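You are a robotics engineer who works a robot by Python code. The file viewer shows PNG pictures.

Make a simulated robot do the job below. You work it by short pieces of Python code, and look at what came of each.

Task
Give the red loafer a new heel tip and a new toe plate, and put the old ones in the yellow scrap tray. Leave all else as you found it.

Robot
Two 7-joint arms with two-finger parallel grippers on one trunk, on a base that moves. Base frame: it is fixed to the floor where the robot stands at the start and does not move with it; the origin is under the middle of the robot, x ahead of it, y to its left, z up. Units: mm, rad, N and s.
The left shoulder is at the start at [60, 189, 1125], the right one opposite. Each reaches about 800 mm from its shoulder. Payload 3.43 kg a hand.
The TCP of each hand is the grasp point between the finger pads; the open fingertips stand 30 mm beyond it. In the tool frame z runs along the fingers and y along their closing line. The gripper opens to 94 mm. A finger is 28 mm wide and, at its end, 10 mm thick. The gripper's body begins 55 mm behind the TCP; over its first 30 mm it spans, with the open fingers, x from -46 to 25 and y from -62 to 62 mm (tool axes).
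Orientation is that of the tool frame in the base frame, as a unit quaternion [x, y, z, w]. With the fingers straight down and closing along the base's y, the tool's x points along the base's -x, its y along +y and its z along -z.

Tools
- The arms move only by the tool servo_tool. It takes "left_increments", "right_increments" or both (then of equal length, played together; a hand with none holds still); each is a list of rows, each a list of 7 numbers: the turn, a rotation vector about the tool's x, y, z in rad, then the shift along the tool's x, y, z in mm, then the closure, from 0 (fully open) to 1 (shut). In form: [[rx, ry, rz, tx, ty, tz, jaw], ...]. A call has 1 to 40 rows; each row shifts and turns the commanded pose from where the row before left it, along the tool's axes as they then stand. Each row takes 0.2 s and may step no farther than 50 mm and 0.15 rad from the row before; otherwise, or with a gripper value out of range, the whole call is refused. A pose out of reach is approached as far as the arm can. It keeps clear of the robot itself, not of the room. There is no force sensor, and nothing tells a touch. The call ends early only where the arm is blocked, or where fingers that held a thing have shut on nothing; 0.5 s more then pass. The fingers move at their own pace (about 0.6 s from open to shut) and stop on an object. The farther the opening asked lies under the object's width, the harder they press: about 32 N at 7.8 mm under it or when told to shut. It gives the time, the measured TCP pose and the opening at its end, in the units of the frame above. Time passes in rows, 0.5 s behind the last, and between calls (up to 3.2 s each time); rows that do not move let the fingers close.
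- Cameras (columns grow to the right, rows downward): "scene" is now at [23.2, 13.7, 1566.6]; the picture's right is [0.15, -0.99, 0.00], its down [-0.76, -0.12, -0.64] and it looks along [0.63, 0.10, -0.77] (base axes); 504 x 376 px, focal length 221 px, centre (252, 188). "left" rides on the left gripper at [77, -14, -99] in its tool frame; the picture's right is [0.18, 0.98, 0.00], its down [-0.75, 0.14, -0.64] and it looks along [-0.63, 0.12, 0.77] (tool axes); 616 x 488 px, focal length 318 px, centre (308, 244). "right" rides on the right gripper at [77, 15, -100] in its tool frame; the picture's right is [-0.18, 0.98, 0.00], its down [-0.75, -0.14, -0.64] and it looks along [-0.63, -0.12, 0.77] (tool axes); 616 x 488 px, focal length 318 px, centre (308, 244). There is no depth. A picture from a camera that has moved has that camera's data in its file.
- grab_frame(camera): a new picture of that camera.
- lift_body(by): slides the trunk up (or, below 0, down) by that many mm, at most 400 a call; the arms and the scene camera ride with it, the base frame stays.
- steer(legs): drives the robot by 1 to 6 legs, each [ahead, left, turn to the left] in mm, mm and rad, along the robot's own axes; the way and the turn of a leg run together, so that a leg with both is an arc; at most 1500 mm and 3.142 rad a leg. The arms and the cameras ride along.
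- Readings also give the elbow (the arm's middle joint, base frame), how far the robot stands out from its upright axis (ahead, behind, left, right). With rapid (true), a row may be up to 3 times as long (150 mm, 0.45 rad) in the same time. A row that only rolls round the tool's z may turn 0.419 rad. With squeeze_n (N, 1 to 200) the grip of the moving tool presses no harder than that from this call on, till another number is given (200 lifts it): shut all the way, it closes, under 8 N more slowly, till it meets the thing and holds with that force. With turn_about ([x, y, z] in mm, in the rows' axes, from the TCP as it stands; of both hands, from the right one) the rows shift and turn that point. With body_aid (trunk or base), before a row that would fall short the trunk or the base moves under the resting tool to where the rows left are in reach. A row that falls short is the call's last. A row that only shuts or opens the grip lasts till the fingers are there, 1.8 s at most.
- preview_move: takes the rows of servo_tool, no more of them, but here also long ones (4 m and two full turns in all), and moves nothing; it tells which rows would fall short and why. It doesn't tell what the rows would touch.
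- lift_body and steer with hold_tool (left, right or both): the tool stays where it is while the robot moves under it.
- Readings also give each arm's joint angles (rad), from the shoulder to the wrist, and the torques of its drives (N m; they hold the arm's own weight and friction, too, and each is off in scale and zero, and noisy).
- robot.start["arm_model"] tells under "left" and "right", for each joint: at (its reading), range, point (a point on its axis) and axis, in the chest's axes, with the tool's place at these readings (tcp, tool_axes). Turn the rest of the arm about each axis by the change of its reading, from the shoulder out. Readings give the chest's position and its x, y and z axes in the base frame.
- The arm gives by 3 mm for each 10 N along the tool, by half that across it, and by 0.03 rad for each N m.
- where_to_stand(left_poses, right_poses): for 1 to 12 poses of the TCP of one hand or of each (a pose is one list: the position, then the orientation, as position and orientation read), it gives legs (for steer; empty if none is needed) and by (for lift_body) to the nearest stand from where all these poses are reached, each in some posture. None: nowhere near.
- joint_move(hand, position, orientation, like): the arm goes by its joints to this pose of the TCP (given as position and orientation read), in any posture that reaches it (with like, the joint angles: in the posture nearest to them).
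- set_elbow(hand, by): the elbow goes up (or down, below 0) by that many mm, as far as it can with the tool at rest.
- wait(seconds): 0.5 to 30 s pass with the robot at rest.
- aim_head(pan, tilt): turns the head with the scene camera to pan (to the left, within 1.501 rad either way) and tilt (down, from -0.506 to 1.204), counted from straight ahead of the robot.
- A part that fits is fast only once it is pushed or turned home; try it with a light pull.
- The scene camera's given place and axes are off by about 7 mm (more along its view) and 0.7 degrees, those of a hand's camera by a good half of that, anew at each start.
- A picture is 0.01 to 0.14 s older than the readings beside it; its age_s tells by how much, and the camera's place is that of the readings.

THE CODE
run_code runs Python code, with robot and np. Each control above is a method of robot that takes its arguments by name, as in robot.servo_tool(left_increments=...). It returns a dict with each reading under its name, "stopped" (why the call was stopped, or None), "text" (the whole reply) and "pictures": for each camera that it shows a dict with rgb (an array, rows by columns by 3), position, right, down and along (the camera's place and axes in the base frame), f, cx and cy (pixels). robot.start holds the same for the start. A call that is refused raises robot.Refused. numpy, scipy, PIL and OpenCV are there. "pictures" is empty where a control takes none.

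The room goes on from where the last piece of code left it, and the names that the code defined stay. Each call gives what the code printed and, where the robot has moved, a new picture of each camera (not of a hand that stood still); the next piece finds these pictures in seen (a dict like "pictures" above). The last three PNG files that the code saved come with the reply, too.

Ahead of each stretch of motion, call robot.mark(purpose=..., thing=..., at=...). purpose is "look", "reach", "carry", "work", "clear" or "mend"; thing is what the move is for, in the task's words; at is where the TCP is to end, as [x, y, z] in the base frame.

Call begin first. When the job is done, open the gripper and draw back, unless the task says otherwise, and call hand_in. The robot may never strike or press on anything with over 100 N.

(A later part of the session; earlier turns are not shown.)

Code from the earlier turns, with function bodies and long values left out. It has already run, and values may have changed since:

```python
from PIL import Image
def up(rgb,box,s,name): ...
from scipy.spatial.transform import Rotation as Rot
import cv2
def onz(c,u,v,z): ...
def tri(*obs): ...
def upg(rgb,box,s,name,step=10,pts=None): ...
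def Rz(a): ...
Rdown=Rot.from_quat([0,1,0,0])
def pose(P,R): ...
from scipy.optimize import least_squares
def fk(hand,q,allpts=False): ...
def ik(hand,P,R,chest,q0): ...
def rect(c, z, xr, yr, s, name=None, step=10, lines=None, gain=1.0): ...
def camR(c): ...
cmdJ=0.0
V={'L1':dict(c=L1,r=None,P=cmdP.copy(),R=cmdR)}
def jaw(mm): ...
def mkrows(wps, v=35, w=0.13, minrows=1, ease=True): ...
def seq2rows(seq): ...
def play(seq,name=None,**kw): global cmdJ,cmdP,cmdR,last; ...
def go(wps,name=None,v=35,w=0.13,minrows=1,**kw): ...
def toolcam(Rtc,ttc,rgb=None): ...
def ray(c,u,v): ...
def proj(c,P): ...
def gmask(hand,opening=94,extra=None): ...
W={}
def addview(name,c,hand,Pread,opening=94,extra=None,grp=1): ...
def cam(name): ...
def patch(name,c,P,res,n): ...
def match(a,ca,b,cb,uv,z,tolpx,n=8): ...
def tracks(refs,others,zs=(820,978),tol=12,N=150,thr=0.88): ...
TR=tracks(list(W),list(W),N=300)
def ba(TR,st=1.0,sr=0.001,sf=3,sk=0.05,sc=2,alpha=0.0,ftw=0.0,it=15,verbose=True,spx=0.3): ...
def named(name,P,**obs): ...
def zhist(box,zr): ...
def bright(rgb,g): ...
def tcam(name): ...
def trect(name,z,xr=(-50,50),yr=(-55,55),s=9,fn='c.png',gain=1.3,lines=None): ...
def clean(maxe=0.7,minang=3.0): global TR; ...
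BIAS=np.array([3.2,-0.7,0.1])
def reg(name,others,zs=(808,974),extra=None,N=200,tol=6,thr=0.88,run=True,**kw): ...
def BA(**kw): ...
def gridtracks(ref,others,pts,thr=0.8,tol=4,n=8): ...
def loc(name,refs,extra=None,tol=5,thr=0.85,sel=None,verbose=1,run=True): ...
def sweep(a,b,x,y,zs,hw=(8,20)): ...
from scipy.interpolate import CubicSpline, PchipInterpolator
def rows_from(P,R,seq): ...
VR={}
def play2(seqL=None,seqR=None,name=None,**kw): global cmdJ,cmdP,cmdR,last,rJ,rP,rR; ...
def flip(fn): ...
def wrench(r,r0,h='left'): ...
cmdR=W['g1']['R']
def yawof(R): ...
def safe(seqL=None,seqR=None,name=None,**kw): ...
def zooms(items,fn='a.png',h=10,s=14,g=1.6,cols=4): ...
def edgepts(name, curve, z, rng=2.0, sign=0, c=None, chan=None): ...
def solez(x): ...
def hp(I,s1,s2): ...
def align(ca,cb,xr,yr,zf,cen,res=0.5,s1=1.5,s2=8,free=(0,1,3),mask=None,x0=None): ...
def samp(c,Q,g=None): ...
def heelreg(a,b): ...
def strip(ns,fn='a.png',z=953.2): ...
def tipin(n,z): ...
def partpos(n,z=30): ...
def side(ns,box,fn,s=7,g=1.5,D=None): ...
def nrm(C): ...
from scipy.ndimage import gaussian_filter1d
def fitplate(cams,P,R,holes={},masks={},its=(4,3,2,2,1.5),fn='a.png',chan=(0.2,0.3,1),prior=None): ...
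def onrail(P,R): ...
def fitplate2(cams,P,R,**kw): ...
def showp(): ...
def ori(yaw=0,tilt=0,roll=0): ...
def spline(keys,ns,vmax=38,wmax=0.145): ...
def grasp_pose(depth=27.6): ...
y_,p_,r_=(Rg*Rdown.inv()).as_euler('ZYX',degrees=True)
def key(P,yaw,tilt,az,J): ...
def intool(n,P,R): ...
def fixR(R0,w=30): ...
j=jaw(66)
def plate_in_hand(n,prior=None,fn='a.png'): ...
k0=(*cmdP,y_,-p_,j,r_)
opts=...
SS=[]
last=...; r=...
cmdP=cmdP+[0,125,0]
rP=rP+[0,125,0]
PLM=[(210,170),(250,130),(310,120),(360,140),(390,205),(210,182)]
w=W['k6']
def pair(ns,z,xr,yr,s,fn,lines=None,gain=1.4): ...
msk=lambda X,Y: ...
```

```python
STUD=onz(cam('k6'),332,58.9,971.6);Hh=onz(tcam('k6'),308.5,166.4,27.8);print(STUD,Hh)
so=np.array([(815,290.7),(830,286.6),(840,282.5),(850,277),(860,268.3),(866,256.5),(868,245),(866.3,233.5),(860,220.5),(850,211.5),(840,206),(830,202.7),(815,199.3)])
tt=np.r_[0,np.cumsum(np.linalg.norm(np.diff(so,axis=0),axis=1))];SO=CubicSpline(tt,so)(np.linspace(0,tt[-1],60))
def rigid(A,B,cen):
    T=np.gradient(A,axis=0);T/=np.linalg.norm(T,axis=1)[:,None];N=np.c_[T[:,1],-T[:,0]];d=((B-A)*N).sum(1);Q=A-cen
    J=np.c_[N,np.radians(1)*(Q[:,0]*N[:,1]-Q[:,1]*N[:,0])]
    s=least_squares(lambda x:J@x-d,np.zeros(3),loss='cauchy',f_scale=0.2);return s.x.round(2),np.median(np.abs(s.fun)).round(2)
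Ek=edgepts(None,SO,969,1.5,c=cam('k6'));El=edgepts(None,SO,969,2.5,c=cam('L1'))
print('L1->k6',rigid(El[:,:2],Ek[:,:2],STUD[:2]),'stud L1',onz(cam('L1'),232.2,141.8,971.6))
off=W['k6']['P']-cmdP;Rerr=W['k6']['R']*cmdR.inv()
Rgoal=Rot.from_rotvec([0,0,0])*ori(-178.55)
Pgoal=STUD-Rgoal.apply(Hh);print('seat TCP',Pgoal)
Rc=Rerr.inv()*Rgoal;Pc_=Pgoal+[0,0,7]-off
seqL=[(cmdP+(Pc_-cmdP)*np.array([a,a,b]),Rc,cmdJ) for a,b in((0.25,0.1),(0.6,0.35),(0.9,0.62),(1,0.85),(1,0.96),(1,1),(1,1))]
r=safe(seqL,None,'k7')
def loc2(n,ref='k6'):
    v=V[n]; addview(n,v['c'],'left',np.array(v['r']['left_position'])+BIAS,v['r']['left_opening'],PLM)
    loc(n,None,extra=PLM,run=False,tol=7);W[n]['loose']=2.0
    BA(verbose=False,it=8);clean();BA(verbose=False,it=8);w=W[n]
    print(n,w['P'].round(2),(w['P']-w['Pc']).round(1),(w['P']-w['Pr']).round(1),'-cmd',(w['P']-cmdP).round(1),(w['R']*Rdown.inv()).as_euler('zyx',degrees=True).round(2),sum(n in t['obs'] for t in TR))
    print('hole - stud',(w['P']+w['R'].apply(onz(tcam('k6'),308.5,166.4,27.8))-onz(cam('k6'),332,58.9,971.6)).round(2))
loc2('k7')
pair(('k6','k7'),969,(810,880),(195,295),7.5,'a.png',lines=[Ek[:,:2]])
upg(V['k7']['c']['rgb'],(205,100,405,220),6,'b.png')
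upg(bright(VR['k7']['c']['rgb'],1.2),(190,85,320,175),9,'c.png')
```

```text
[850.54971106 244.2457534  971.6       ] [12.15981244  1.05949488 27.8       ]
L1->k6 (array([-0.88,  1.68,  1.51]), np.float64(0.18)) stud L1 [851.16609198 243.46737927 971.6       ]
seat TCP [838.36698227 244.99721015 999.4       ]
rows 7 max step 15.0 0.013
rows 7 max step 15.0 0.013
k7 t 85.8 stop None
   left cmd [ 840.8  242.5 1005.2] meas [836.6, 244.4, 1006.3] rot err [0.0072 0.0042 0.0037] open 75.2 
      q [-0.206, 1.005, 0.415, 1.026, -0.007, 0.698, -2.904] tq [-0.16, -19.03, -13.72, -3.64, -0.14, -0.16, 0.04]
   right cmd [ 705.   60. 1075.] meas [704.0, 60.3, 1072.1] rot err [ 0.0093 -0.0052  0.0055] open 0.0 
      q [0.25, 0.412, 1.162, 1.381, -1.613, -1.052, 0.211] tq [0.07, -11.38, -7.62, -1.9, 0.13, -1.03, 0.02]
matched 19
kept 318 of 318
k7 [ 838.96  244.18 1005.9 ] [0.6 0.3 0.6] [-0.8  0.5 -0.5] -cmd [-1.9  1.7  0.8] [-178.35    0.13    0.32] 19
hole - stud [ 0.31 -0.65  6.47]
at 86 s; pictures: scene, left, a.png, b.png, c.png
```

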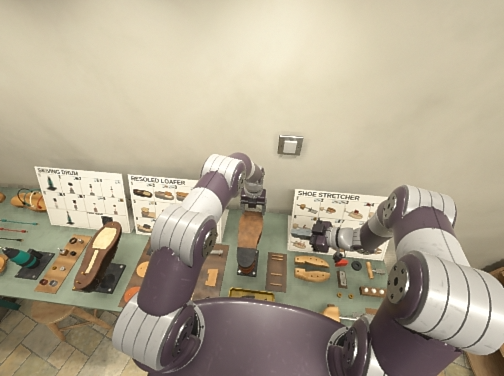

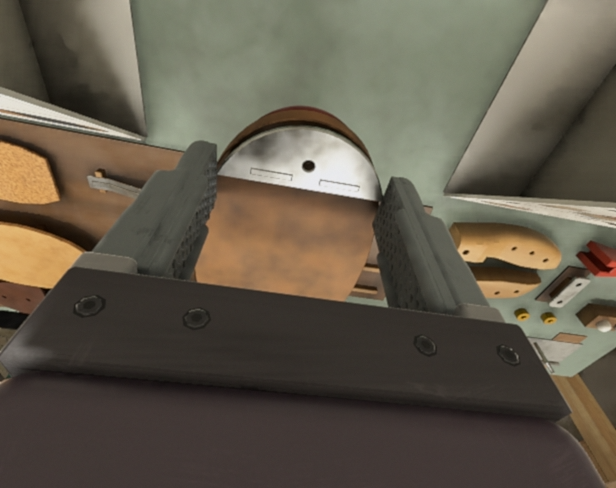

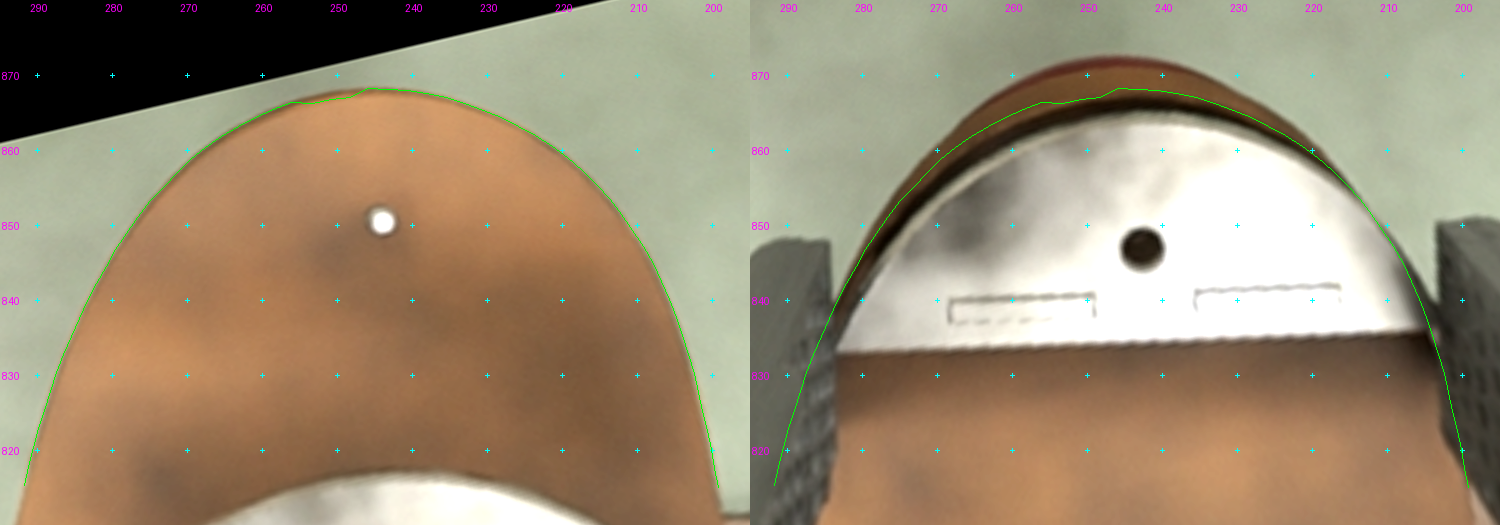

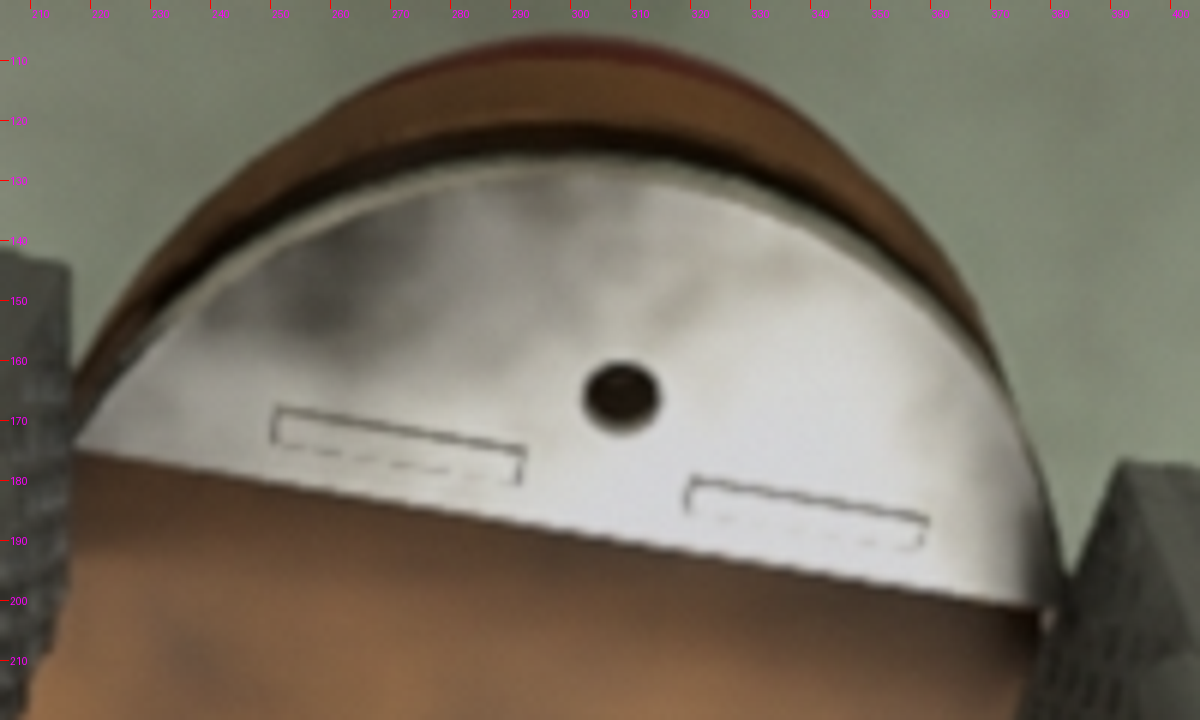

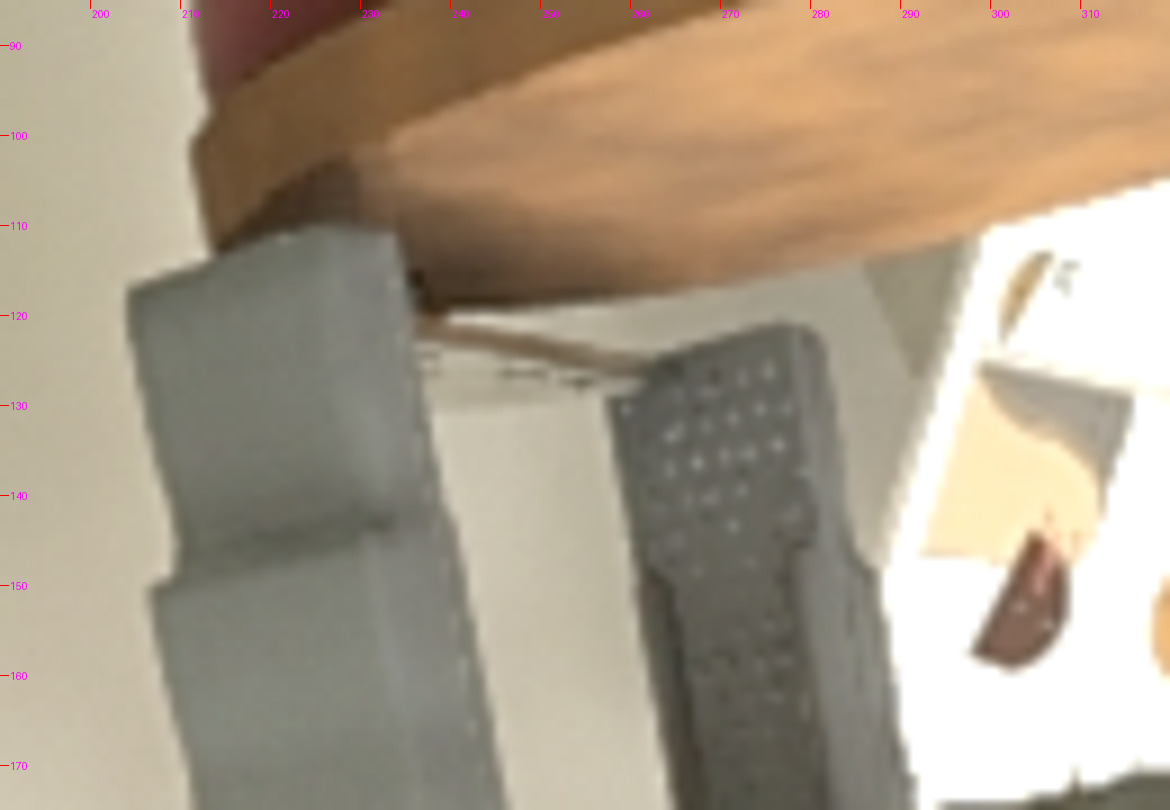

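```python
def gam(rgb,g=0.45): return (255*(rgb/255.)**g).astype(np.uint8)
Ek=edgepts(None,SO,969,1.0,c=cam('k6'),chan=(-1,0.2,1)) if False else Ek
def edgelog(c,curve,z,rng,chan):
    g=np.log(cv2.GaussianBlur(c['rgb'].astype(np.float32),(0,0),0.5)+25)
    T=np.gradient(curve,axis=0);T/=np.linalg.norm(T,axis=1)[:,None];N=np.c_[T[:,1],-T[:,0]];N*=np.sign(((curve-[820,245])*N).sum(1))[:,None]
    s=np.arange(-rng,rng+.01,0.05);out=[]
    for q,t,n in zip(curve,T,N):
        Q=q+s[:,None,None]*n+np.linspace(-1,1,5)[None,:,None]*t;Q=np.concatenate([Q,np.full(Q.shape[:2]+(1,),z)],-1)
        uv=(proj(c,Q)-.5).astype(np.float32);pr=cv2.remap(g,uv[...,0],uv[...,1],cv2.INTER_CUBIC).mean(1)
        m=gaussian_filter1d(pr,3,axis=0,order=1,mode='nearest')@np.array(chan,float);out.append(q+s[m.argmax()]*n)
    return np.array(out),N
Ek,N=edgelog(cam('k6'),SO,969,1.2,(0,0.5,1))
E7,_=edgelog(cam('k7'),SO,969,1.8,(1,0,0))
print(np.c_[SO,((E7-Ek)*N).sum(1)][12:48].round(2))
c7=dict(cam('k7'));c7['rgb']=gam(c7['rgb'],0.55)
rect(c7,969,(825,878),(198,292),14,'a.png',lines=[Ek])
q=proj(cam('k7'),onz(cam('k6'),332,58.9,971.6));print(q)
upg(np.clip(V['k7']['c']['rgb']*4.0,0,255).astype(np.uint8),(296,154,322,180),30,'b.png',5,pts=[q])
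msk=lambda X,Y:(np.abs(Y-243)<30)
print(align(cam('L1'),cam('k7'),(770,822),(205,285),lambda x:969,(851,244),s1=1.5,s2=8,mask=lambda X,Y:msk(X,Y)&(X<815)&(X>775)))
print(align(cam('L1'),cam('k6'),(742,775),(205,285),lambda x:969,(851,244),s1=1.5,s2=8,mask=lambda X,Y:msk(X,Y)&(X<768)&(X>746),free=(0,1)))
print(align(cam('L1'),cam('k7'),(770,822),(205,285),lambda x:969,(851,244),s1=1.5,s2=8,mask=lambda X,Y:msk(X,Y)&(X<815)&(X>775),free=(0,1)))
```

```text
[[844.22 280.4    0.35]
 [846.48 279.15   0.65]
 [848.71 277.82  -0.9 ]
 [850.9  276.4   -1.15]
 [853.03 274.9    1.15]
 [855.09 273.28   1.35]
 [857.03 271.55  -1.35]
 [858.83 269.69  -1.3 ]
 [860.47 267.69  -1.4 ]
 [861.92 265.56  -1.4 ]
 [863.21 263.3   -1.45]
 [864.33 260.95  -1.5 ]
 [865.31 258.52  -1.55]
 [866.14 256.04  -1.65]
 [866.85 253.52  -1.65]
 [867.4  250.98  -1.6 ]
 [867.78 248.41  -1.55]
 [867.98 245.84  -1.45]
 [867.97 243.25  -1.3 ]
 [867.77 240.68  -1.2 ]
 [867.39 238.11  -1.2 ]
 [866.85 235.56  -1.1 ]
 [866.16 233.03  -0.35]
 [865.34 230.54  -0.75]
 [864.39 228.1   -0.65]
 [863.29 225.74  -0.6 ]
 [862.03 223.47   1.6 ]
 [860.6  221.31   1.35]
 [859.01 219.28   0.85]
 [857.25 217.38   0.45]
 [855.36 215.6    0.4 ]
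 [853.35 213.94   0.35]
 [851.26 212.37   0.35]
 [849.1  210.9    0.65]
 [846.9  209.52   0.8 ]
 [844.64 208.24   1.  ]]
[307.00583326 160.08111518]
(array([-0.29,  0.07, -0.64]), 0.92)
(array([-0.27,  0.93]), 0.943)
(array([-0.33,  0.71]), 0.918)
at 86 s; pictures: a.png, b.png
```

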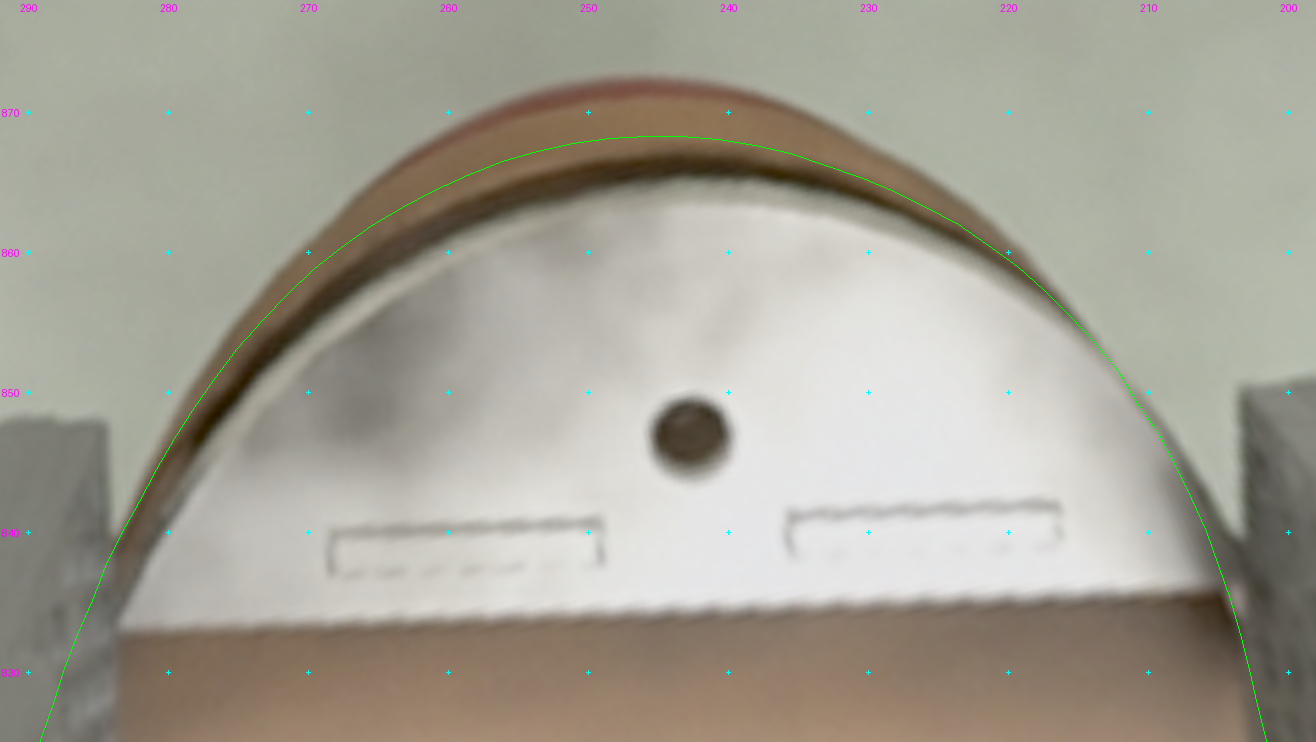

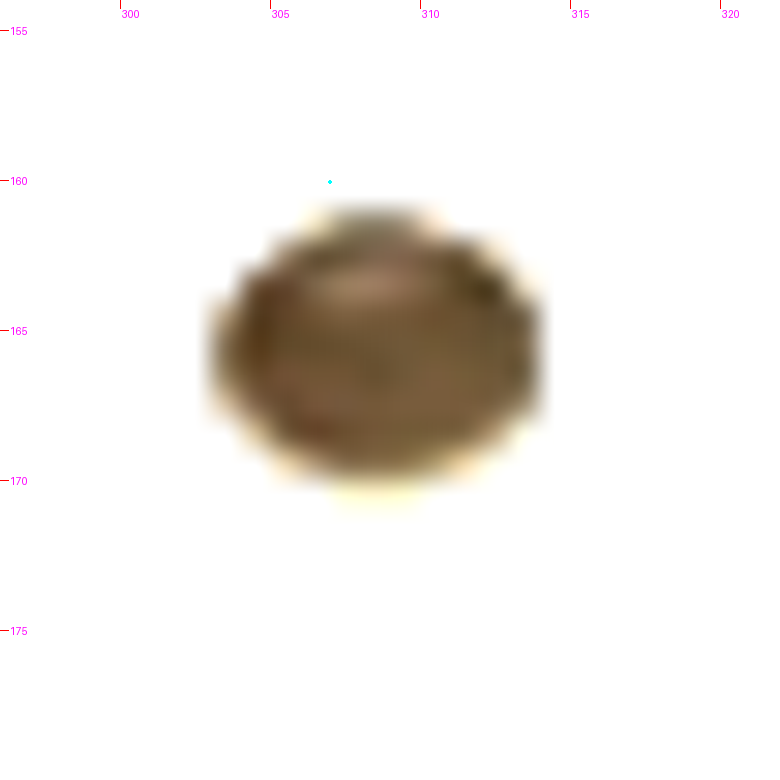

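```python
Rc=Rot.from_rotvec([-0.004,-0.002,-0.002])*cmdR
r=play2([(cmdP+[-0.2,0.7,-z],Rc,cmdJ) for z in (1.2,2.6,3.2,3.2)],None,'k8');print(wrench(r,V['k7']['r']))
def toecheck(n):
    loc2(n)
    print('tex (ref -0.3,0.85)',align(cam('L1'),cam(n),(770,822),(205,285),lambda x:969,(851,244),s1=1.5,s2=8,mask=lambda X,Y:msk(X,Y)&(X<815)&(X>775),free=(0,1)))
    q=proj(cam(n),onz(cam('k6'),332,58.9,971.6));print(q)
    upg(gam(V[n]['c']['rgb'],0.6),(296,154,322,180),25,'a.png',5,pts=[q])
    upg(V[n]['c']['rgb'],(205,100,405,220),6,'b.png')
    upg(bright(VR[n]['c']['rgb'],1.2),(190,85,320,155),9,'c.png')
toecheck('k8')
```

```text
rows 4 max step 1.4 0.005
k8 t 86.9 stop None
   left cmd [ 840.6  243.2 1002. ] meas [835.4, 244.1, 1003.6] rot err [ 0.0012  0.006  -0.0023] open 75.2 
      q [-0.202, 1.007, 0.419, 1.028, 0.005, 0.689, -2.927] tq [0.02, -18.31, -14.02, -3.76, -0.01, -0.11, 0.01]
   right cmd [ 705.   60. 1075.] meas [703.9, 60.3, 1072.1] rot err [ 0.0093 -0.0052  0.0055] open 0.0 
      q [0.25, 0.412, 1.162, 1.381, -1.613, -1.052, 0.211] tq [-0.08, -11.46, -7.55, -1.79, 0.16, -1.05, -0.05]
[ 0.1 -0.2 -0.6]
matched 19
kept 318 of 318
k8 [ 838.81  244.24 1003.23] [ 1.  -1.6  0.9] [ 0.2  0.8 -0.5] -cmd [-1.8  1.1  1.3] [-178.87    0.2    -0.08] 19
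hole - stud [ 0.08 -0.86  3.79]
tex (ref -0.3,0.85) (array([0.21, 0.55]), 0.934)
[306.54031341 162.22361555]
at 87 s; pictures: scene, a.png, b.png, c.png
```

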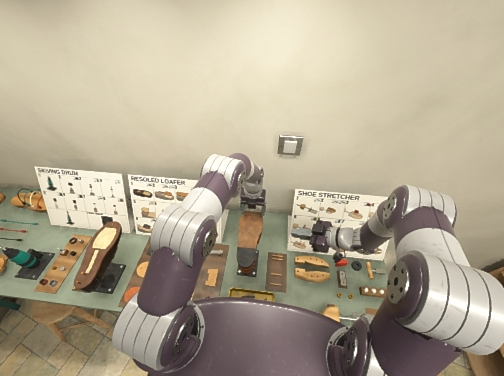

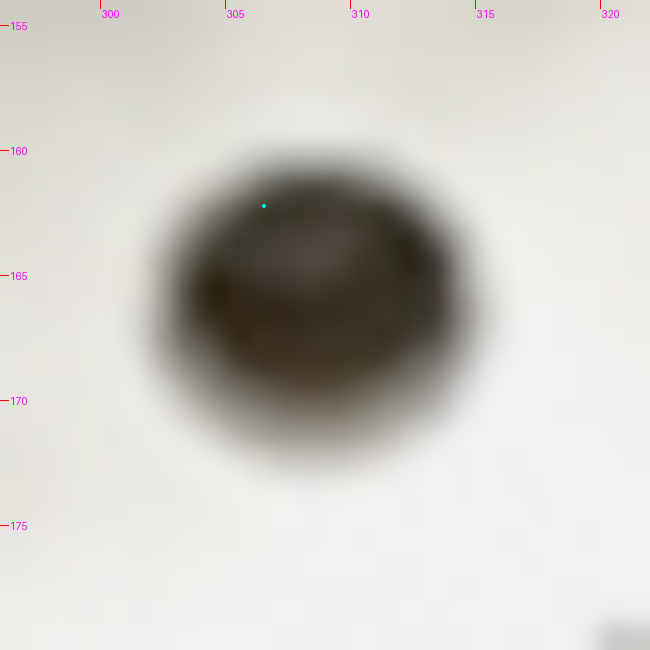

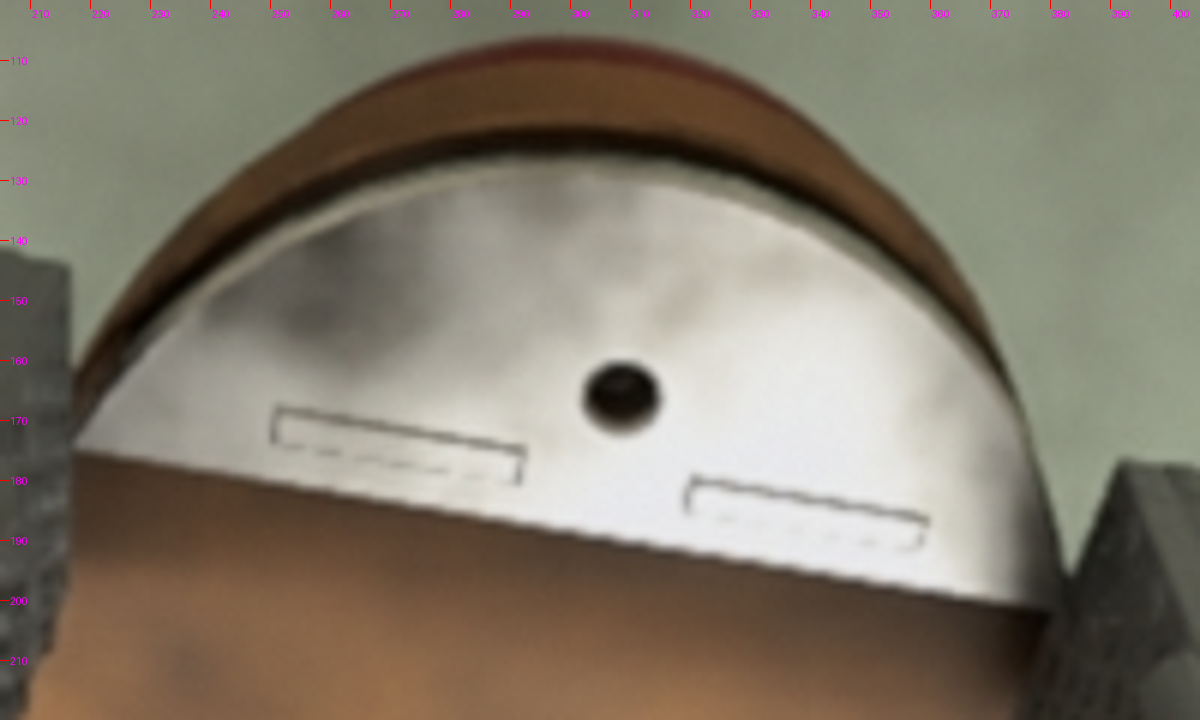

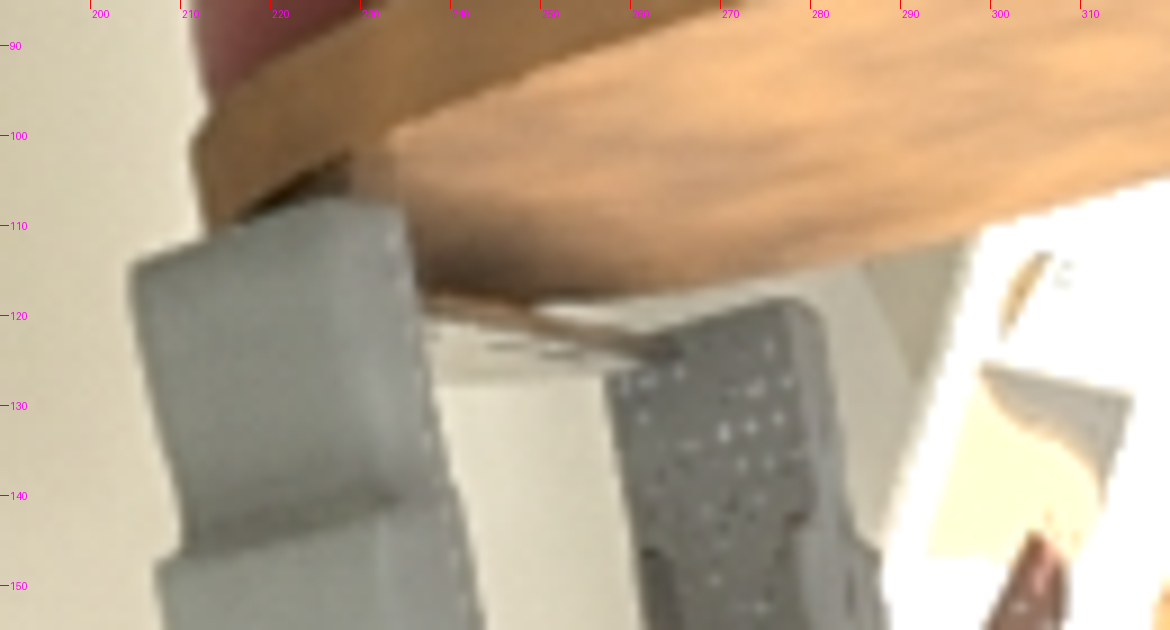

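```python
Rc=Rot.from_rotvec([0,0,0.004])*cmdR
r=play2([(cmdP+[0.3,0.7,-z],Rc,cmdJ) for z in (0.3,1.2,2.2,2.2)],None,'k9');print(wrench(r,V['k7']['r']))
toecheck('k9')
```

```text
rows 4 max step 1.0 0.004
k9 t 87.7 stop None
   left cmd [840.9 243.9 999.8] meas [837.0, 244.5, 1001.2] rot err [0.0031 0.0061 0.0017] open 75.2 
      q [-0.201, 1.016, 0.415, 1.021, 0.005, 0.691, -2.92] tq [-0.21, -19.03, -13.71, -3.16, -0.11, -0.24, 0.11]
   right cmd [ 705.   60. 1075.] meas [704.0, 60.4, 1072.1] rot err [ 0.0093 -0.0052  0.0055] open 0.0 
      q [0.25, 0.412, 1.162, 1.381, -1.613, -1.052, 0.211] tq [0.21, -11.18, -7.39, -1.71, 0.17, -1.07, 0.0]
[ 0.1 -0.2 -0.3]
matched 19
kept 318 of 318
k9 [ 839.9   245.26 1000.86] [-0.3 -1.7 -0.2] [-0.3  1.5 -0.4] -cmd [-1.   1.4  1.1] [-178.39    0.28   -0.07] 19
hole - stud [1.08 0.28 1.4 ]
tex (ref -0.3,0.85) (array([0.42, 0.28]), 0.928)
[308.58621099 167.28164319]
at 88 s; pictures: scene, a.png, b.png, c.png
```

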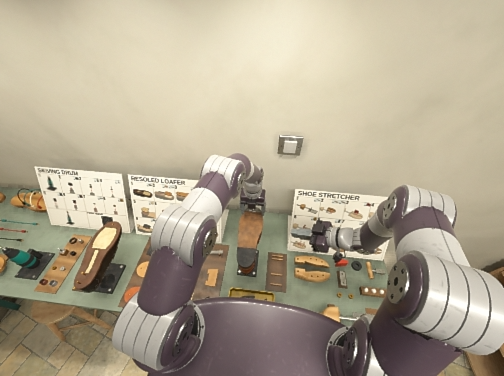

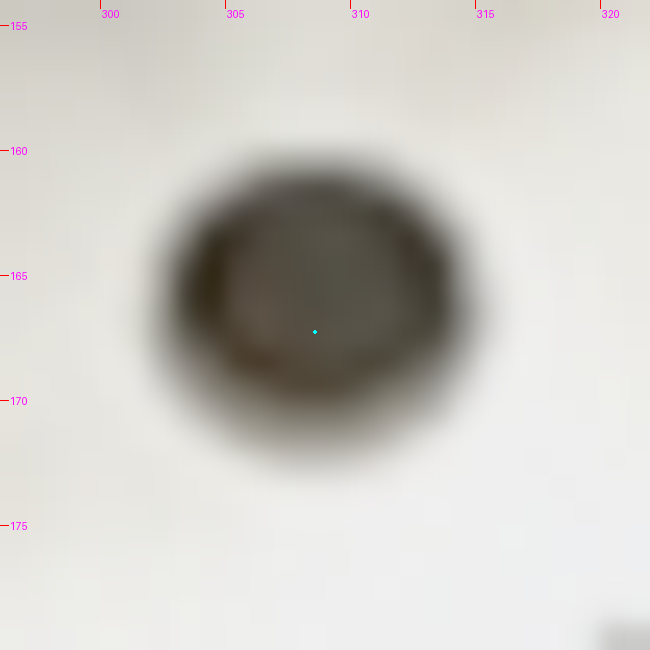

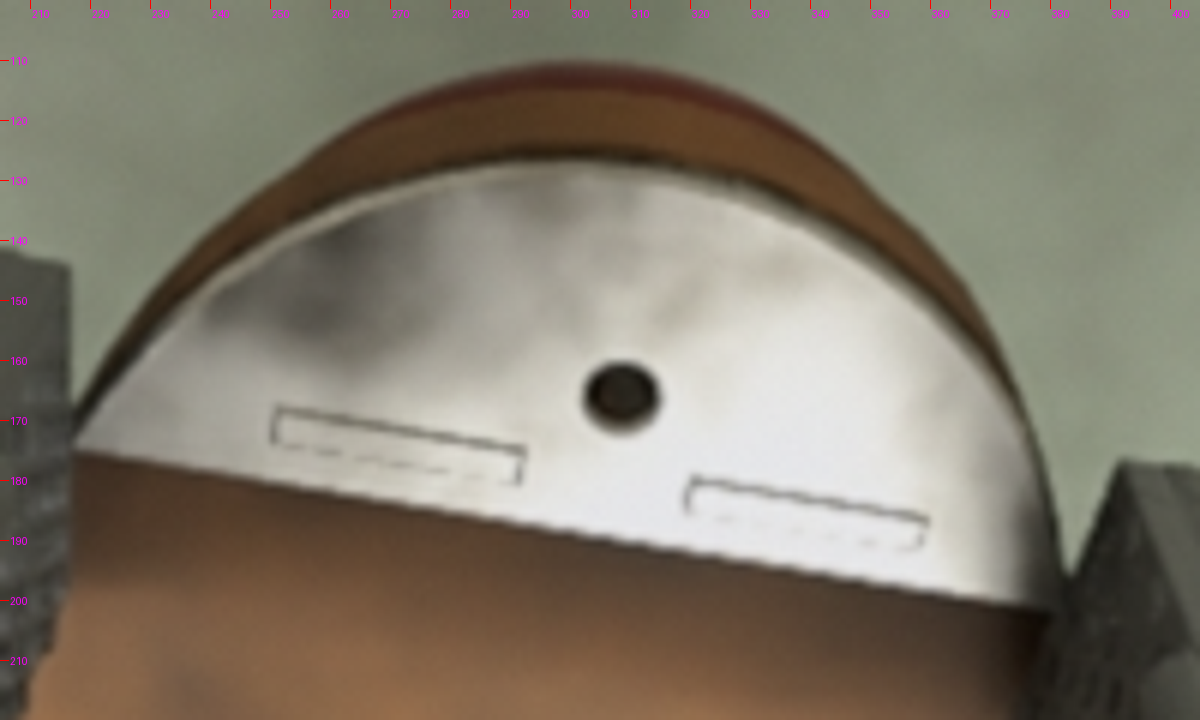

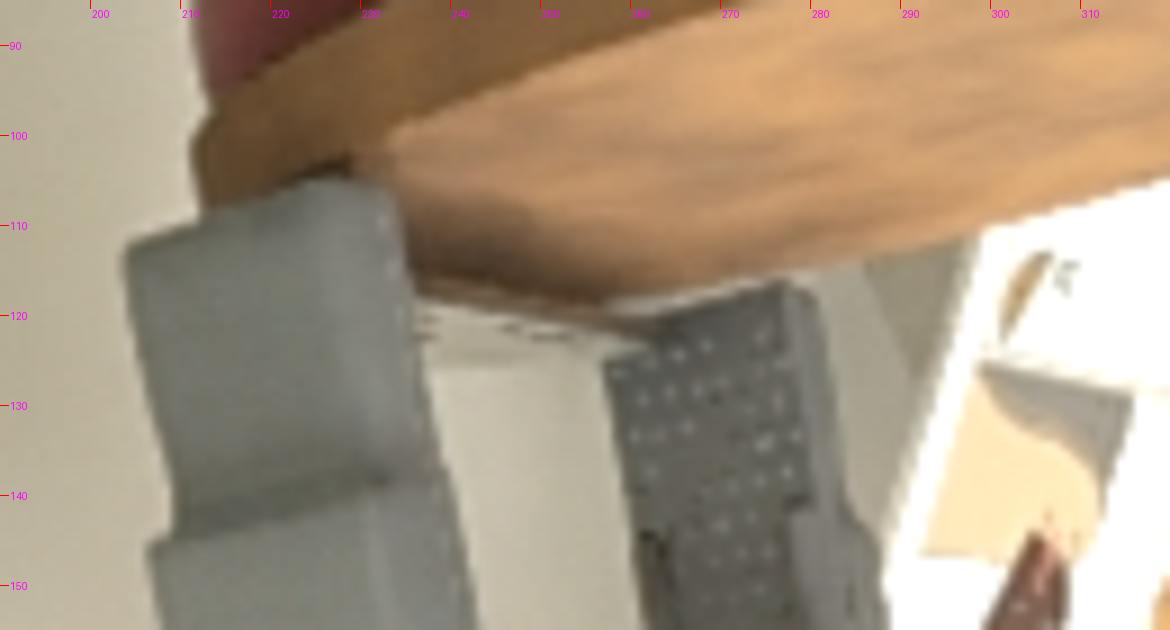

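```python
robot.mark(purpose="work",thing="new toe plate, press home",at=[839.5,245,999.4])
r=play2([(cmdP+[-0.3,-0.2,-z],cmdR,cmdJ) for z in (1,2.2,3.6,4.5,4.5)],None,'k10');print(wrench(r,V['k9']['r']))
toecheck('k10')
side(('k9','k10'),(195,0,545,140),'a.png',s=4,g=1.3)
```

```text
rows 5 max step 1.4 0.0
k10 t 88.8 stop None
   left cmd [840.6 243.7 995.3] meas [836.1, 245.1, 1001.0] rot err [0.0091 0.0062 0.0017] open 75.2 
      q [-0.204, 1.026, 0.414, 1.012, 0.0, 0.693, -2.911] tq [-1.35, -15.55, -11.86, -3.62, 0.15, -0.77, 0.04]
   right cmd [ 705.   60. 1075.] meas [703.0, 60.6, 1071.0] rot err [ 0.0087 -0.0057  0.0033] open 0.0 
      q [0.25, 0.414, 1.162, 1.379, -1.613, -1.052, 0.211] tq [0.28, -10.97, -7.91, -2.15, 0.15, -1.01, 0.06]
[ 2.6 -2.8 -8.5]
matched 20
kept 318 of 318
k10 [839.04 244.94 999.23] [ 0.8 -1.3  0.2] [-0.3  0.5 -1.9] -cmd [-1.6  1.3  4. ] [-178.29    0.3     0.15] 20
hole - stud [ 0.18  0.13 -0.24]
tex (ref -0.3,0.85) (array([0.9 , 0.79]), 0.931)
[308.69357448 167.08519328]
at 89 s; pictures: scene, b.png, c.png, a.png
```

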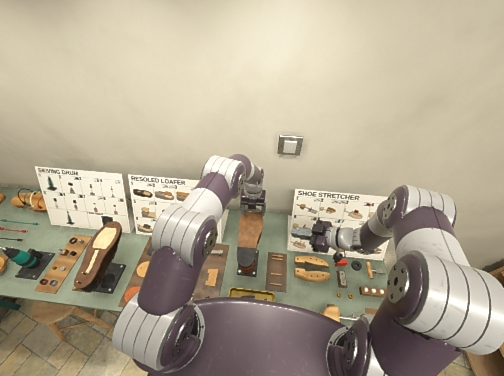

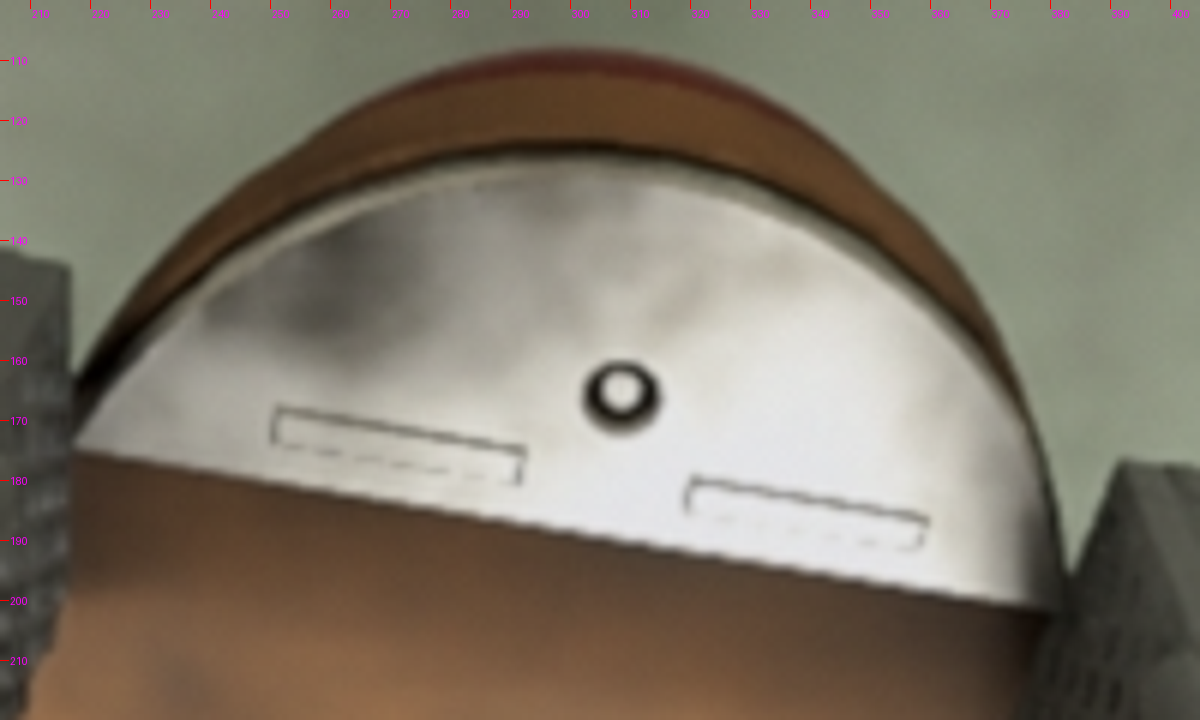

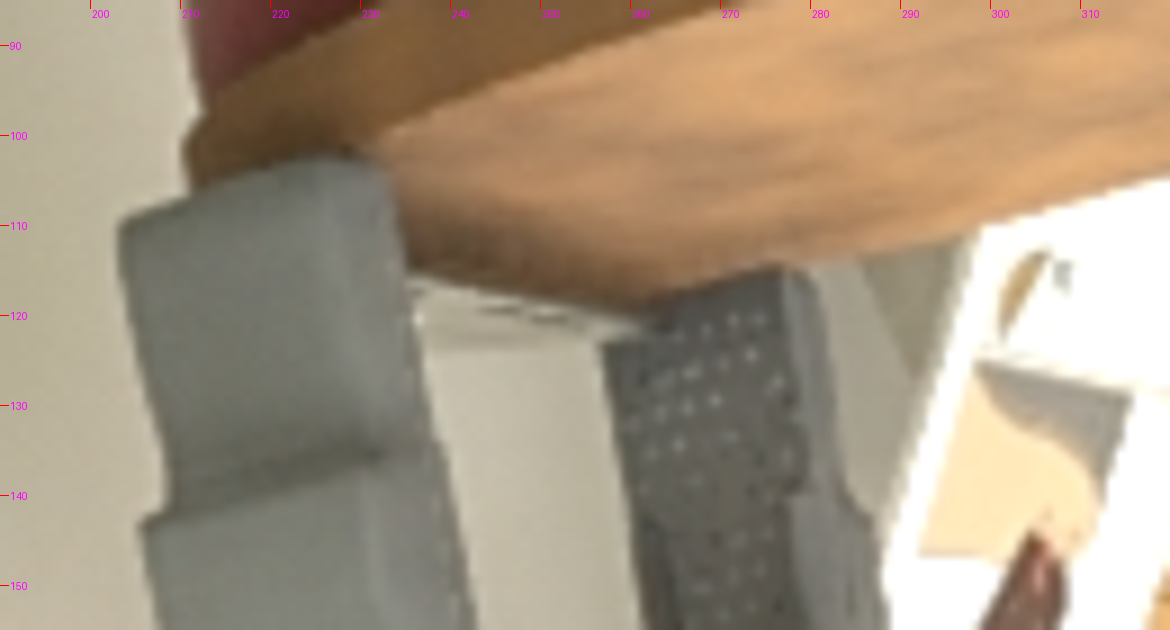

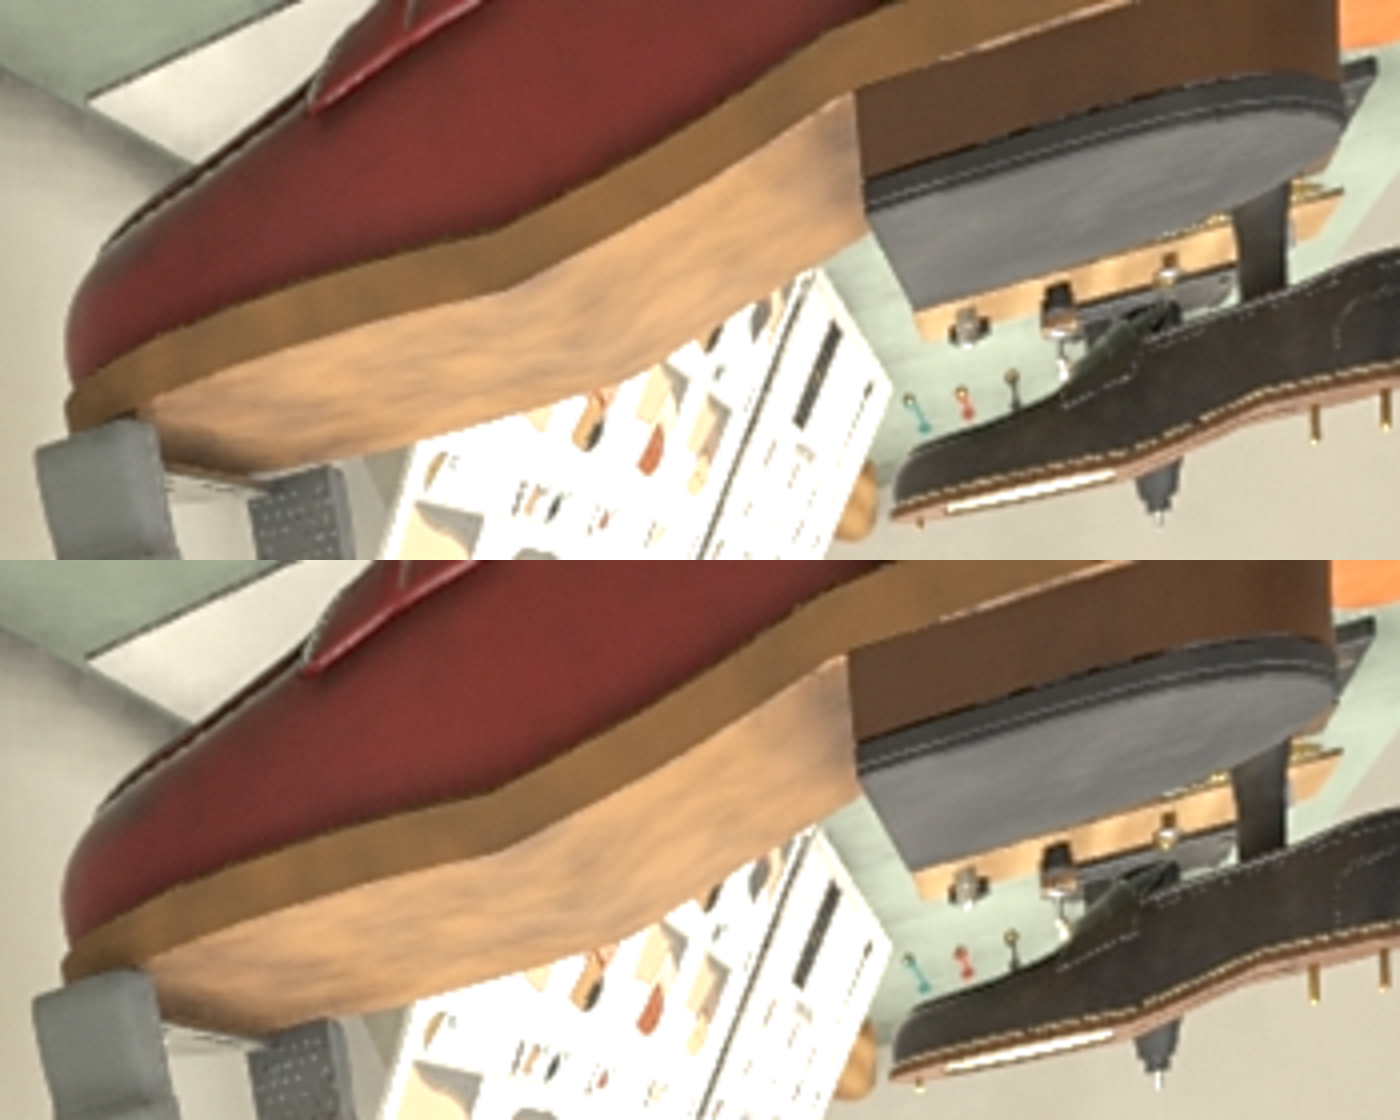

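```python
Ps=cmdP.copy();Ps[2]=998.2
r=play2([(cmdP+[-0.12*z,0,-z],cmdR,cmdJ) for z in (2,4,6,6)],None,'k11');print(wrench(r,V['k9']['r']))
if r['stopped'] is None:
    robot.mark(purpose="work",thing="new toe plate, light pull to check",at=[839.5,245,1001.5])
    r=play2([(Ps+[0,0,z],cmdR,cmdJ) for z in (-4.5,-0.5,2,4,4)],None,'k12');print(wrench(r,V['k9']['r']))
    side(('k10','k11','k12'),(195,60,345,130),'a.png',s=6,g=1.3)
    side(('k10','k11','k12'),(205,100,405,210),'b.png',s=4,g=1.0,D=V)
```

```text
rows 4 max step 2.0 0.0
k11 t 89.7 stop None
   left cmd [839.9 243.7 989.3] meas [836.1, 245.1, 1000.9] rot err [0.0112 0.0042 0.0017] open 75.2 
      q [-0.202, 1.033, 0.41, 1.005, -0.002, 0.698, -2.911] tq [-0.54, -8.69, -4.74, -0.63, 0.03, -0.79, 0.1]
   right cmd [ 705.   60. 1075.] meas [703.3, 60.6, 1073.4] rot err [ 0.0093 -0.0052  0.0055] open 0.0 
      q [0.248, 0.419, 1.161, 1.375, -1.613, -1.052, 0.215] tq [-0.08, -11.72, -7.45, -1.92, 0.16, -1.06, -0.02]
[  2.5  -1.3 -23.8]
rows 5 max step 4.5 0.0
k12 t 91.0 stop None
   left cmd [ 840.6  243.7 1002.2] meas [836.3, 245.1, 1003.1] rot err [0.0051 0.0061 0.0017] open 75.2 
      q [-0.202, 1.009, 0.417, 1.026, 0.005, 0.693, -2.918] tq [-0.43, -18.82, -13.91, -3.56, -0.03, -0.07, 0.02]
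   right cmd [ 705.   60. 1075.] meas [704.5, 61.3, 1072.2] rot err [ 0.0093 -0.0052  0.0055] open 0.0 
      q [0.25, 0.41, 1.162, 1.381, -1.613, -1.052, 0.211] tq [-0.09, -11.4, -7.43, -2.11, 0.19, -0.99, 0.0]
[-0.5 -0.4  0.5]
at 91 s; pictures: scene, left, a.png, b.png
```

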